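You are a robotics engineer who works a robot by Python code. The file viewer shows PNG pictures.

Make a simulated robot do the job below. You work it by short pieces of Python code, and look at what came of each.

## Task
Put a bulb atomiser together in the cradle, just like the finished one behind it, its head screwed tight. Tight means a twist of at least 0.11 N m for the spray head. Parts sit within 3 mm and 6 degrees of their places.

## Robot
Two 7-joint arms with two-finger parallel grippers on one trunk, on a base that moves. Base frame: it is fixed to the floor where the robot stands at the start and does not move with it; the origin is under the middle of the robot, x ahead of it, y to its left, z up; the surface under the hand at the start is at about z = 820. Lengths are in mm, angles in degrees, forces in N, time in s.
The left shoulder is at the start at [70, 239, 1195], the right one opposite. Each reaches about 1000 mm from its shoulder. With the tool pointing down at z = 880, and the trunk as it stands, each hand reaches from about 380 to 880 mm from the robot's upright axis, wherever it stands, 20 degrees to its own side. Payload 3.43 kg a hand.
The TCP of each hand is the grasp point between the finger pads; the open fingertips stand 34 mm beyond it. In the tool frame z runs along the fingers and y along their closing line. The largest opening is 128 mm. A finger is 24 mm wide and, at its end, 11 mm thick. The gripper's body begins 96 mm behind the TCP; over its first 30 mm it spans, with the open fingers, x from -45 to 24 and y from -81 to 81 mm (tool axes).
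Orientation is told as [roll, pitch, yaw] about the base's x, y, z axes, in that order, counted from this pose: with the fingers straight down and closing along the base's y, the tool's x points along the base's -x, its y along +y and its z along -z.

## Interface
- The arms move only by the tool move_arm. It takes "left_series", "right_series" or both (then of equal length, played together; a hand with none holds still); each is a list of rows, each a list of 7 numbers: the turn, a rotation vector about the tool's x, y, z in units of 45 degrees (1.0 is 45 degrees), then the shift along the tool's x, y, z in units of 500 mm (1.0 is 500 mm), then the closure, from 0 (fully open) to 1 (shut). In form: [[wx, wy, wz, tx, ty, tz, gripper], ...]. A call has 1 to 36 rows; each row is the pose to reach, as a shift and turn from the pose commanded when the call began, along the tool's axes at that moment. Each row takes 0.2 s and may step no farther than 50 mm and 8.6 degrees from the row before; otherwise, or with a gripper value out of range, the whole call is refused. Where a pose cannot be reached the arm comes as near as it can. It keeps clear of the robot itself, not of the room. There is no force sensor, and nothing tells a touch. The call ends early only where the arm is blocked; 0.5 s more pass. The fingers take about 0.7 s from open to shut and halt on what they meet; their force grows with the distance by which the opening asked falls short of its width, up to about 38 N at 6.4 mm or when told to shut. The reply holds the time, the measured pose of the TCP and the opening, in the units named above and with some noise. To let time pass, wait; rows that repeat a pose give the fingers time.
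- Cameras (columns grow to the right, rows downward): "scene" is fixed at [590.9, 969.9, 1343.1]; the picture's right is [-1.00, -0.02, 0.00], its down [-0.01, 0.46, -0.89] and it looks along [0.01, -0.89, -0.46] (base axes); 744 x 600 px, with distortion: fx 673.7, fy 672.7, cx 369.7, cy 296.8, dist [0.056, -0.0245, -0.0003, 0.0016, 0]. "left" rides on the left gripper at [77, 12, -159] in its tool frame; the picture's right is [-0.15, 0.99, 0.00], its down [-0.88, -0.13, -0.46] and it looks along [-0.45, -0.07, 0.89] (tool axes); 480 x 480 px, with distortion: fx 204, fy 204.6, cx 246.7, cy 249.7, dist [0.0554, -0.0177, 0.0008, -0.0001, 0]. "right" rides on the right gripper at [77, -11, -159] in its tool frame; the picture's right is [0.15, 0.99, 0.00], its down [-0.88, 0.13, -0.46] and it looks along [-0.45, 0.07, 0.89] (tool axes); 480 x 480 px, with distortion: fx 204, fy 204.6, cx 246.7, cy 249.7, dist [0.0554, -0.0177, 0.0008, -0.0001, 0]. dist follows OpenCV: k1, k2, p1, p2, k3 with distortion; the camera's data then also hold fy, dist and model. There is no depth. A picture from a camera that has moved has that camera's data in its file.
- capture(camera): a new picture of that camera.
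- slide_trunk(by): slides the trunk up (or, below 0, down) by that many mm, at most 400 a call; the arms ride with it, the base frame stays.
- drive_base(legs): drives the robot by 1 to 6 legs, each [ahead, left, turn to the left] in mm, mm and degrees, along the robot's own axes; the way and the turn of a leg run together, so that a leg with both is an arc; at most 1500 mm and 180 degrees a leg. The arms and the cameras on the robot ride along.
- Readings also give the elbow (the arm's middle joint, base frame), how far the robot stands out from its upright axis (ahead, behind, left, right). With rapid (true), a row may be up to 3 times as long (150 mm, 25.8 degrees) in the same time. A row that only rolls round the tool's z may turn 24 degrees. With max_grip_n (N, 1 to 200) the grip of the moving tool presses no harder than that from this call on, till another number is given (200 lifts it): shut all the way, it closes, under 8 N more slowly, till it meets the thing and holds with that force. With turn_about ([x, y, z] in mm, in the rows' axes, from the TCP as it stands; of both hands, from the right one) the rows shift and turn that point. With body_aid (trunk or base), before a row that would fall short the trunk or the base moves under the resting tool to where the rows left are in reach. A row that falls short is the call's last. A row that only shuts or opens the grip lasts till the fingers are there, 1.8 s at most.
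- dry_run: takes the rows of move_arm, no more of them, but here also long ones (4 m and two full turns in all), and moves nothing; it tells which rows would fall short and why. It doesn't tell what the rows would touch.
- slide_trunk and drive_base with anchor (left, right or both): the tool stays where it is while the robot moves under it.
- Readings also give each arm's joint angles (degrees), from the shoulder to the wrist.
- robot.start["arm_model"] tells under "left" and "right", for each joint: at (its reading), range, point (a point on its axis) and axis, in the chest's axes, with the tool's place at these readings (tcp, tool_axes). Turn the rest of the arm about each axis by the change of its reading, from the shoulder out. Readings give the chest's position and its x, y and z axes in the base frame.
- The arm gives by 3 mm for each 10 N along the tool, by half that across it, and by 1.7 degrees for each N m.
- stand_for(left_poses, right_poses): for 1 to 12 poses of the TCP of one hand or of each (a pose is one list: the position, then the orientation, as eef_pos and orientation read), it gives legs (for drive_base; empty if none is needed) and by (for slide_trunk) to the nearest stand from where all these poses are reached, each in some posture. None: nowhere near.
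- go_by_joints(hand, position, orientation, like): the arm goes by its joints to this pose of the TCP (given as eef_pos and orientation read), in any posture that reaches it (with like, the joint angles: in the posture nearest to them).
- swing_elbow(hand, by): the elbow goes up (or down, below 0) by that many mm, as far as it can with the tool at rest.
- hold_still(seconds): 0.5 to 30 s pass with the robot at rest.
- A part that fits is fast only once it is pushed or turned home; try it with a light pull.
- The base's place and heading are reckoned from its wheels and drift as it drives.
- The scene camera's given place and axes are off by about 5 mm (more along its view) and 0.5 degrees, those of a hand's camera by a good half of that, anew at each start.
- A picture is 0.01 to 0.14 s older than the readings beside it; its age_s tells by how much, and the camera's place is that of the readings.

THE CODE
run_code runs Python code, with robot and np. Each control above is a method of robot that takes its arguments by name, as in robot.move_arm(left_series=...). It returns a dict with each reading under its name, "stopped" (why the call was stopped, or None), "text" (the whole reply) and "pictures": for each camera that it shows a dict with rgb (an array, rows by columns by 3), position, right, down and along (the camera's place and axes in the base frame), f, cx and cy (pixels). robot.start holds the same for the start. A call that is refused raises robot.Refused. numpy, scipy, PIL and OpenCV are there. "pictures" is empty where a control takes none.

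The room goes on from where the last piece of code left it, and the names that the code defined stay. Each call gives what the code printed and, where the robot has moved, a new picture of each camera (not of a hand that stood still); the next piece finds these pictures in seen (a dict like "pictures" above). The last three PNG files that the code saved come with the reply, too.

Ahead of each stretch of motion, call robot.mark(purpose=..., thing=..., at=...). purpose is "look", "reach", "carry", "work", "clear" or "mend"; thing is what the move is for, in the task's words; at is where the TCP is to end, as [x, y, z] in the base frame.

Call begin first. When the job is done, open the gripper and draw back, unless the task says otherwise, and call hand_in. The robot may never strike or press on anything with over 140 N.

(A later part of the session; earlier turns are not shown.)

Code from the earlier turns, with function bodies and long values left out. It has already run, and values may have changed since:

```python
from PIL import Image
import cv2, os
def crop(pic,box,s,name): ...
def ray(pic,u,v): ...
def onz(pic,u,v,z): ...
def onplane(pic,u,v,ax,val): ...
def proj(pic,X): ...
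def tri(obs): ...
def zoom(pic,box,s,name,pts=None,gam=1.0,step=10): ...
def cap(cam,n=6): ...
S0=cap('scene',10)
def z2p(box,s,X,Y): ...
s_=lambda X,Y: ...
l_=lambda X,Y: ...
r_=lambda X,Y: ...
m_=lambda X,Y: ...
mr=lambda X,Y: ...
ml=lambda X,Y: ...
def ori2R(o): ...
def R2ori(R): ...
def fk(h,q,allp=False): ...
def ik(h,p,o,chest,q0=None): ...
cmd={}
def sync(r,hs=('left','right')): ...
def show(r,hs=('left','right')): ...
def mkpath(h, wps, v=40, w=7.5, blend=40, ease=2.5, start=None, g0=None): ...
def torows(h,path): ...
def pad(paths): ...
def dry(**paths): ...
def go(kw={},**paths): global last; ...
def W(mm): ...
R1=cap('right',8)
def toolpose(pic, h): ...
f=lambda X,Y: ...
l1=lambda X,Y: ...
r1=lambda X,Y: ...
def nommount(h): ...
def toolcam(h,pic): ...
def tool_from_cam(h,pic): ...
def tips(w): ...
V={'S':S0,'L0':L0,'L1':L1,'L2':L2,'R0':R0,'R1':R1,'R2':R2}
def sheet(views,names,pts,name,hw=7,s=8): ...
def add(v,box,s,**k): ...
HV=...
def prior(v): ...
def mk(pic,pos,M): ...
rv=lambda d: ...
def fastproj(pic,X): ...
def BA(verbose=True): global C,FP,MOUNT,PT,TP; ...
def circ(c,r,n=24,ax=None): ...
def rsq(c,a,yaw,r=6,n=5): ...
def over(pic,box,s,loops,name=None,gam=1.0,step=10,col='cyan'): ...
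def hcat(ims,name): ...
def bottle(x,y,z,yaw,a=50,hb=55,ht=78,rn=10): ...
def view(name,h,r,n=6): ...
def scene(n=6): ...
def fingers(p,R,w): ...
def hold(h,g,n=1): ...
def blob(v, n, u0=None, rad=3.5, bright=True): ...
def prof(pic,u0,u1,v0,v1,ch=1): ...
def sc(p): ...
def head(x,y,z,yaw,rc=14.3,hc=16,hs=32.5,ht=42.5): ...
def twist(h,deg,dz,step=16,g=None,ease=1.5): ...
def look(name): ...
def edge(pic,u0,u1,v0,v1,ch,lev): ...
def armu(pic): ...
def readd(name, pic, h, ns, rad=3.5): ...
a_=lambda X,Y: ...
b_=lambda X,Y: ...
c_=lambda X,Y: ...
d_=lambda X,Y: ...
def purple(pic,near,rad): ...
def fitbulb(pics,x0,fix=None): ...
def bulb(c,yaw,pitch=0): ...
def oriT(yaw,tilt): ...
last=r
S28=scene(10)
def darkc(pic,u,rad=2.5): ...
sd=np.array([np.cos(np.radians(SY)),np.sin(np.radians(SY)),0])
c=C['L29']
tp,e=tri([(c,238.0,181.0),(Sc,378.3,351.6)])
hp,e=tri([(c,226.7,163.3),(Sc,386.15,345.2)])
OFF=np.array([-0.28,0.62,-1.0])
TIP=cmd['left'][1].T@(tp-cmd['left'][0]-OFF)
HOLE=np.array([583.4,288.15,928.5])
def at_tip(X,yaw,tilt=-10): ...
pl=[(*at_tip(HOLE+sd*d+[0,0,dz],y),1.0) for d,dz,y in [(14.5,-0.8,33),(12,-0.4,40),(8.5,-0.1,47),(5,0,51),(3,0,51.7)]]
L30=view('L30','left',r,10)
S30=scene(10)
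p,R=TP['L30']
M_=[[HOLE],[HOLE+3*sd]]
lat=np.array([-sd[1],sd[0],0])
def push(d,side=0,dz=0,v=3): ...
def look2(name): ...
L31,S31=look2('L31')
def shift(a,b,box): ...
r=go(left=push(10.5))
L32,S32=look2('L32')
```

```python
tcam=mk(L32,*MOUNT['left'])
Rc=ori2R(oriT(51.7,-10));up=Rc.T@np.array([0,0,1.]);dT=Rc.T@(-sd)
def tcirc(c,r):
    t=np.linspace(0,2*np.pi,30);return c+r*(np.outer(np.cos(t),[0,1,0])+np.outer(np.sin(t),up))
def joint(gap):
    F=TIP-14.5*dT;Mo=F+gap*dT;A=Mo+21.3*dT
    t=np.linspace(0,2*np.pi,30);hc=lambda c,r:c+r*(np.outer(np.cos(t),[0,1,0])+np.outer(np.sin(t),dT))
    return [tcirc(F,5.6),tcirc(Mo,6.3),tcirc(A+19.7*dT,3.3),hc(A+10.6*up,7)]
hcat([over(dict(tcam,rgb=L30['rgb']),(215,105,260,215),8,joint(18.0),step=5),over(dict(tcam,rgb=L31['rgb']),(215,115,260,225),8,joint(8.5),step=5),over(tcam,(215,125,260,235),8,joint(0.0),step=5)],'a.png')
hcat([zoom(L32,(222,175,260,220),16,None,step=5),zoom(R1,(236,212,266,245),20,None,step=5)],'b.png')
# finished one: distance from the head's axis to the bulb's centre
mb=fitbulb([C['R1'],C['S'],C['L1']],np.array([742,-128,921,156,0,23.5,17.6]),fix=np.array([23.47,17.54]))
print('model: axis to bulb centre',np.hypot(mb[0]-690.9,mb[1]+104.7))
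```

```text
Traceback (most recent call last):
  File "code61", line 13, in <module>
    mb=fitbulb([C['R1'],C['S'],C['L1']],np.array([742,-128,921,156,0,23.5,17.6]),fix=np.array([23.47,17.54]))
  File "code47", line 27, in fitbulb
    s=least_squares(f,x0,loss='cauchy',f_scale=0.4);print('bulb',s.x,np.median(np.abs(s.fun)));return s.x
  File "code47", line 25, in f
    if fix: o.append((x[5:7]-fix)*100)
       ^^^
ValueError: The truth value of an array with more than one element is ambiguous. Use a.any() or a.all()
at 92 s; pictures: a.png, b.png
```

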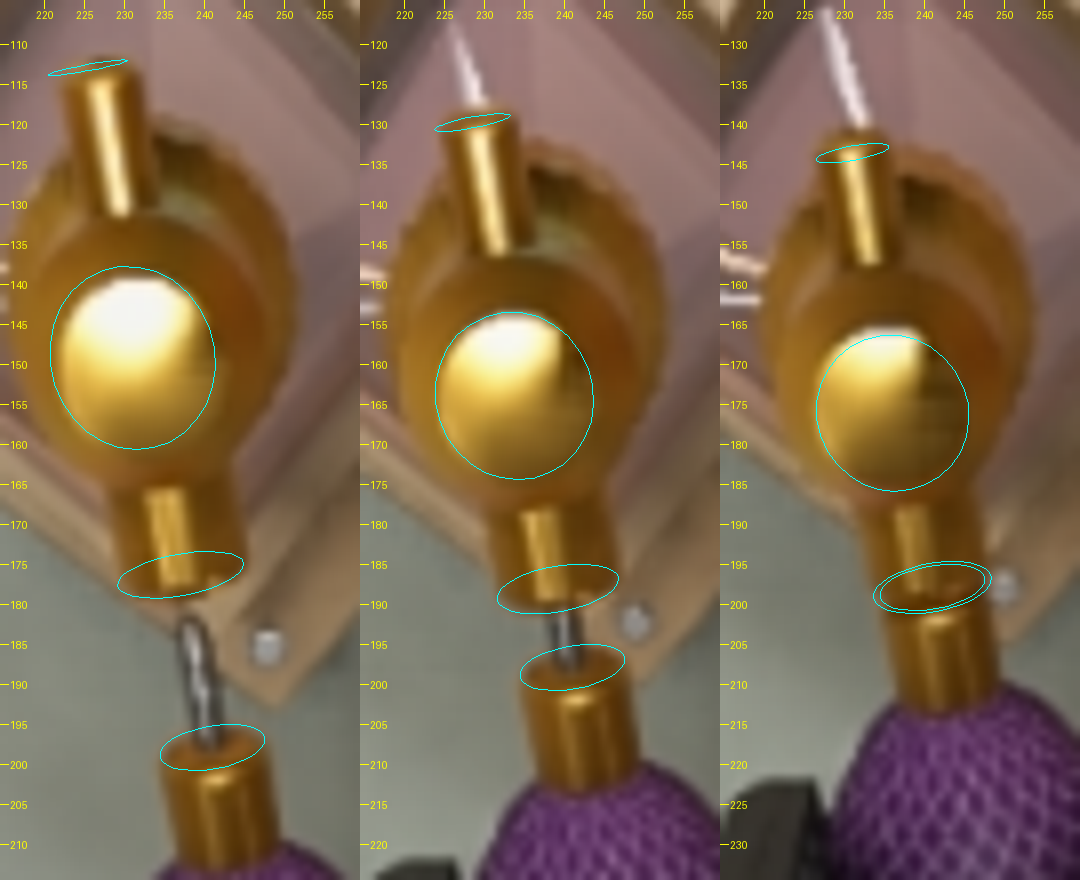

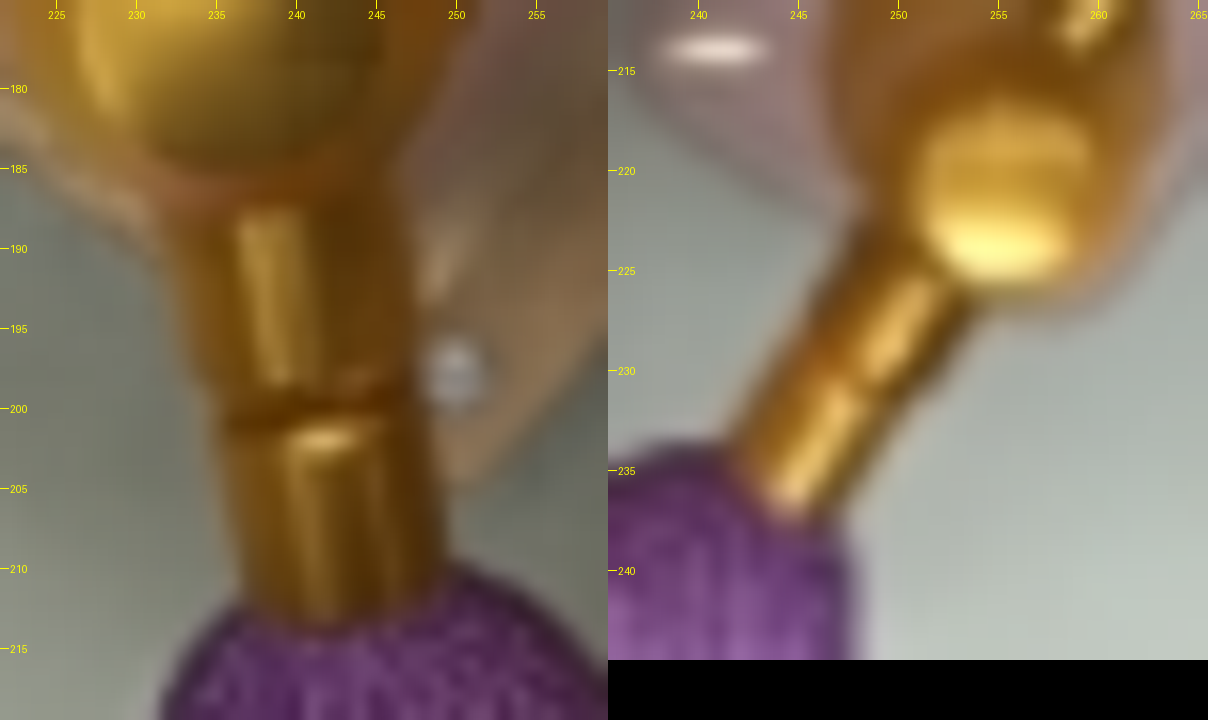

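```python
r=go(left=push(1.7,v=1.5))
L33,S33=look2('L33');Image.open('a.png').save('b.png')
print('head in hand',shift(L32,L33,(222,138,250,196)),'bulb in hand',shift(L32,L33,(232,200,260,240)),'collar',shift(S32,S33,(399,345,412,370)))
r=go(left=push(-6.5,v=2))
L34,S34=look2('L34')
print('head in hand',shift(L32,L34,(222,138,250,196)),'bulb in hand',shift(L32,L34,(232,200,260,240)),'collar',shift(S30,S34,(399,345,412,370)))
```

```text
t 92.8 stopped None chest [163.1, 0.8, 1043.3]
left [601.3, 311.4, 953.6] [-0.1, -10.2, 51.9] w 35.6 q [-30.1, 130.5, 41.9, 133.1, 109.0, -74.9, 117.8] | cmd [600.86 309.1  953.92] [ -0.  -10.   51.7]
L33 tool [602.61 310.67 954.17] [  0.03 -10.1   51.88] cmd diff [1.75 1.57 0.25]
head in hand (array([-0.02,  0.13]), 1.0) bulb in hand (array([0., 0.]), 1.0) collar (array([ 0.19, -0.27]), 1.0)
t 94.0 stopped None chest [162.4, 1.7, 1043.5]
left [603.7, 312.5, 953.2] [-0.2, -9.8, 51.8] w 35.6 q [-30.2, 129.8, 41.6, 132.7, 109.0, -74.9, 116.7] | cmd [604.84 314.24 953.92] [ -0.  -10.   51.7]
L34 tool [604.43 312.89 954.06] [-0.22 -9.64 51.76] cmd diff [-0.41 -1.36  0.14]
head in hand (array([0.26, 0.1 ]), 0.98) bulb in hand (array([-0.03, -0.21]), 0.99) collar (array([-0.4 , -0.19]), 0.99)
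at 94 s; pictures: scene, b.png, a.png
```

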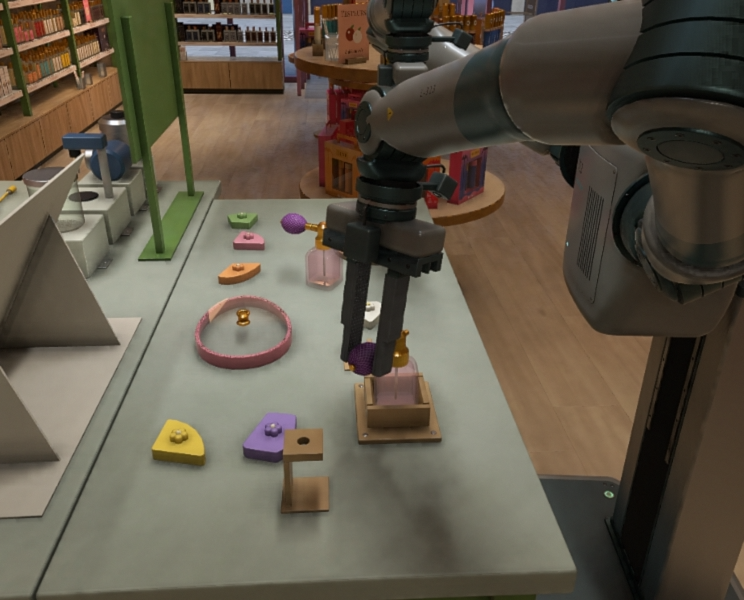

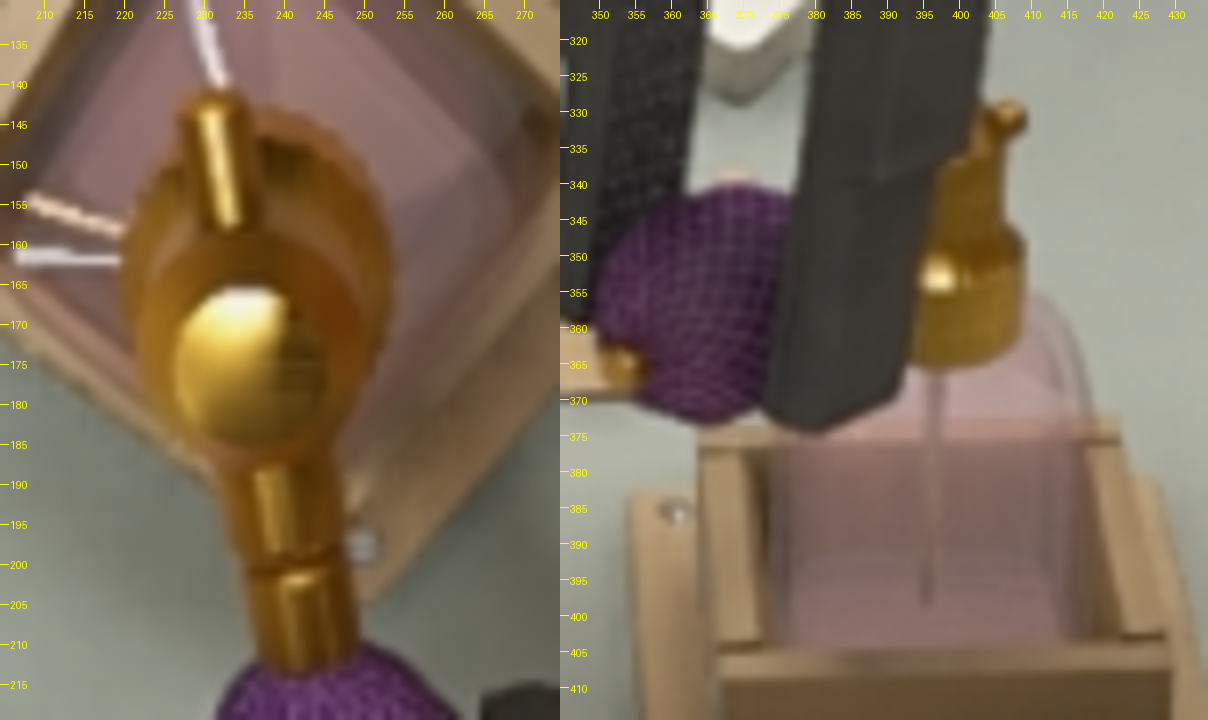

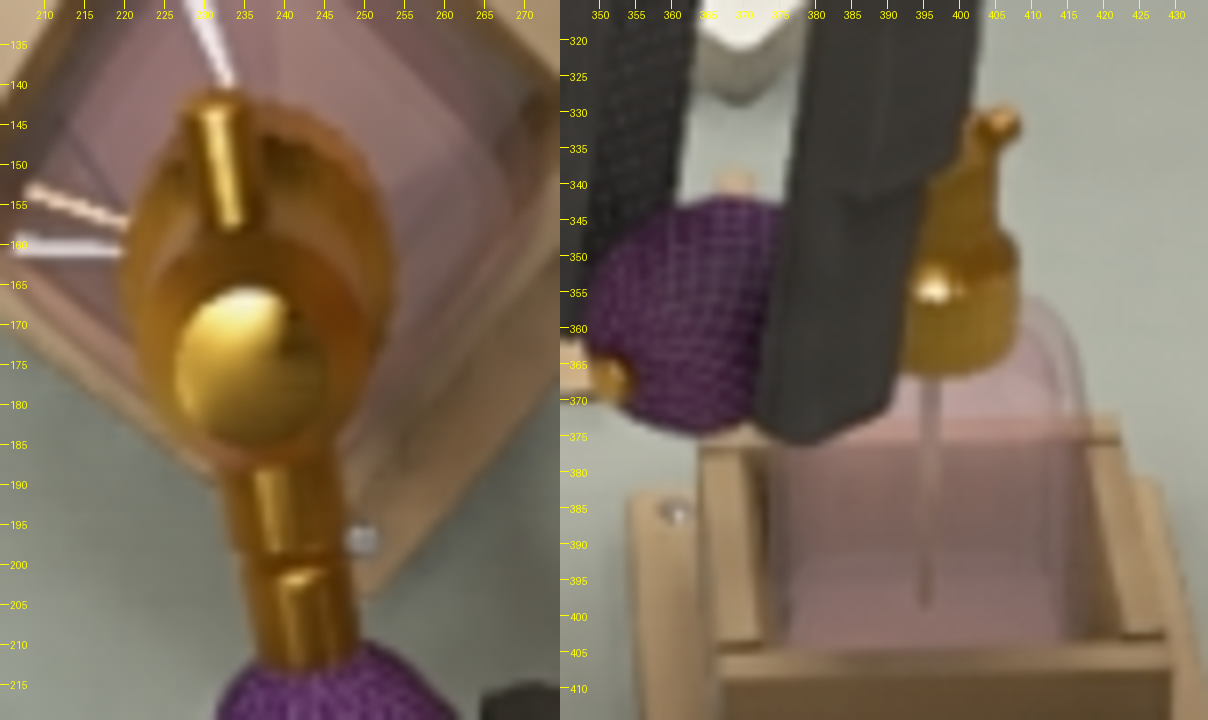

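```python
robot.mark(purpose='clear',thing='bulb',at=[640,400,1070])
pn=cmd['left'][0]-sd*1.3;Rn=cmd['left'][1]
r=go(left=[(pn,Rn,1.0),(pn,Rn,W(66))])
pl=mkpath('left',[(pn+[0,0,75],Rn,W(72)),([655,410,1075],ori2R([0,0,25]),W(128))],v=30,blend=30)
dry(left=pl)
r=go(left=pl)
L35=view('L35','left',r,8);S35=scene(10)
zoom(S35,(335,310,450,450),8,'a.png')
u=fastproj(L35,[585,290,900])[0].round().astype(int);print(u)
zoom(L35,(u[0]-65,max(0,u[1]-65),u[0]+65,u[1]+65),7,'b.png')
```

```text
t 94.7 stopped None chest [162.6, 1.7, 1043.5]
left [604.5, 312.5, 951.9] [-0.1, -9.7, 51.8] w 65.4 q [-30.3, 129.8, 41.6, 132.7, 108.9, -74.7, 116.8] | cmd [604.04 313.22 953.92] [ -0.  -10.   51.7]
9 every row is in reach
t 97.0 stopped None chest [161.7, 1.3, 1045.3]
left [654.8, 410.3, 1074.5] [-0.3, 0.3, 25.1] w 125.7 q [-28.3, 122.2, 48.6, 104.1, 121.5, -96.8, 62.0] | cmd [ 655.  410. 1075.] [ 0.  0. 25.]
L35 tool [ 654.14  410.66 1074.2 ] [-0.29  0.52 24.96] cmd diff [-0.86  0.66 -0.8 ]
[176 122]
at 97 s; pictures: scene, left, a.png, b.png
```

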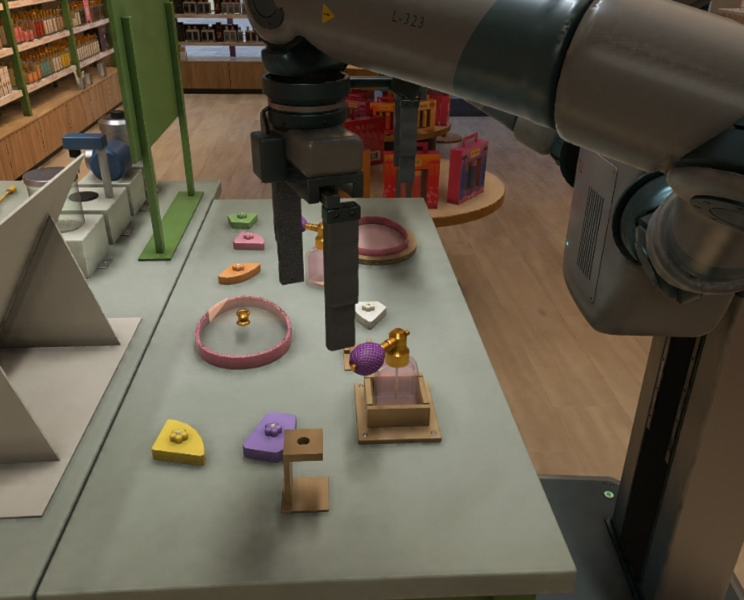

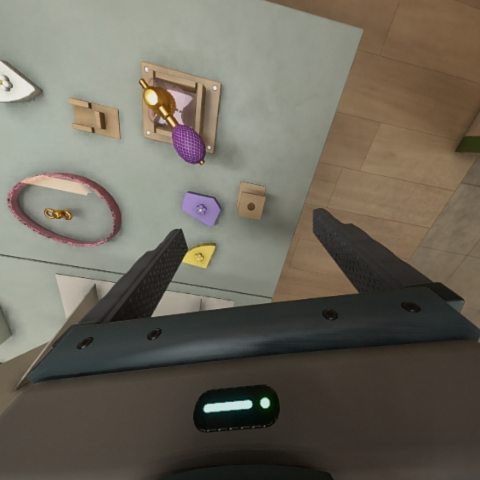

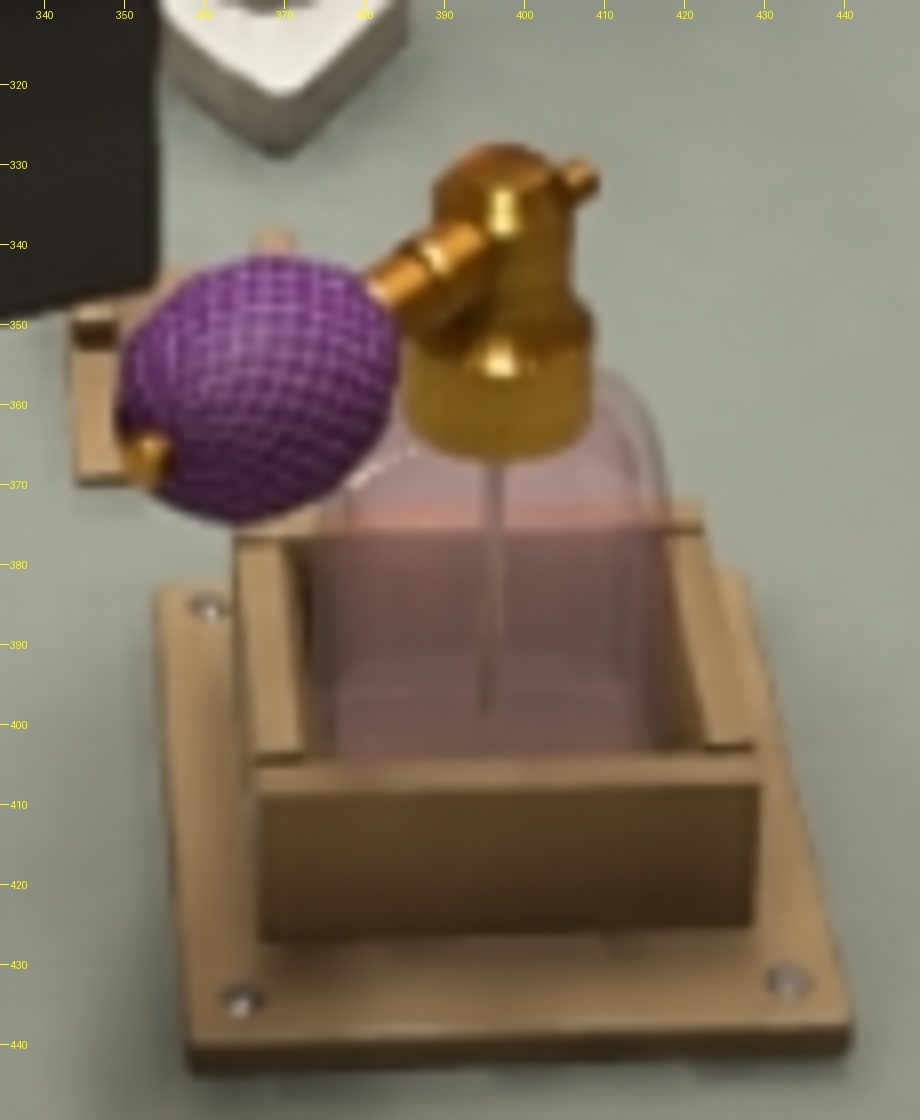

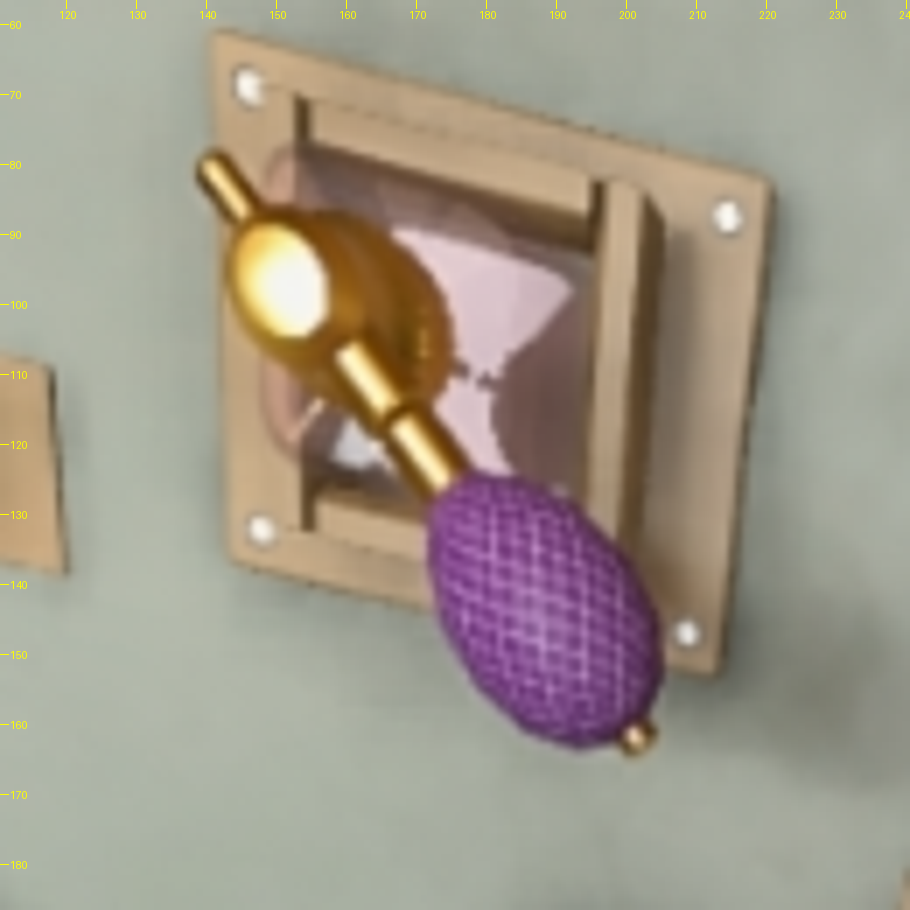

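```python
for n in('smm','smp','spm','spp','pu'): blob('L35',n,rad=3.5)
BA(False)
fx=[23.47,17.54]
mb=fitbulb([C['R1'],C['S'],C['L1']],np.array([742,-128,921,156,0,23.5,17.6]),fix=fx)
ob=fitbulb([C['L35'],sc(S35)],np.array([605,315,928,232,0,23.5,17.6]),fix=fx)
mt=tri([(C['S'],323.2,222.5),(C['R1'],255.4,220.8)])[0];ot=tri([(sc(S35),396.8,330.2),(C['L35'],150.7,96.5)])[0]
print('model top',mt,'bulb: out',np.hypot(*(mb[:2]-mt[:2])),'down',mt[2]-mb[2])
print('ours  top',ot,'bulb: out',np.hypot(*(ob[:2]-ot[:2])),'down',ot[2]-ob[2])
print('head shift since tight',shift(S28,S35,(392,323,414,370)))
for n,b in dict(stand=(278,424,332,515),yellow=(148,415,210,470),purple=(240,408,280,465),ring=(192,292,275,372),dish=(362,212,395,265),green=(224,208,260,230),orange=(215,258,265,286)).items(): print(n,shift(S0,S35,b))
```

```text
rms 0.5277308982178837 L [-0.96 -0.37  4.96 -0.27  0.08  0.12] R [ 0.05  3.23 -3.67  0.01 -0.02  0.32] S [ 0.65  1.22  2.28  0.49 -0.12 -0.4 ] odo [-1.24  0.15 -0.03] fing [ 1.87 -0.46  0.06]
bulb [ 744.62 -127.71  922.42  158.     -0.28   22.38   17.07] 0.3273551564527451
bulb [605.4  316.8  929.26 233.73   5.82  23.47  17.54] 0.26133610207267316
model top [ 690.56 -104.39  932.18] bulb: out 58.87586847817017 down 9.764297866893912
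ours  top [570.58 271.92 940.1 ] bulb: out 56.81081464826968 down 10.836925950194654
head shift since tight (array([0.13, 0.01]), 0.99)
stand (array([-0.15,  0.11]), 0.87)
yellow (array([-0.03, -0.02]), 1.0)
purple (array([0.01, 0.09]), 0.99)
ring (array([0.02, 0.01]), 1.0)
dish (array([2.26, 0.38]), 0.88)
green (array([-0.01,  0.  ]), 1.0)
orange (array([ 0.05, -0.01]), 1.0)
at 97 s; pictures: none, as the robot has not moved
```

Request:
hand_in()

```text
Handed in.
```

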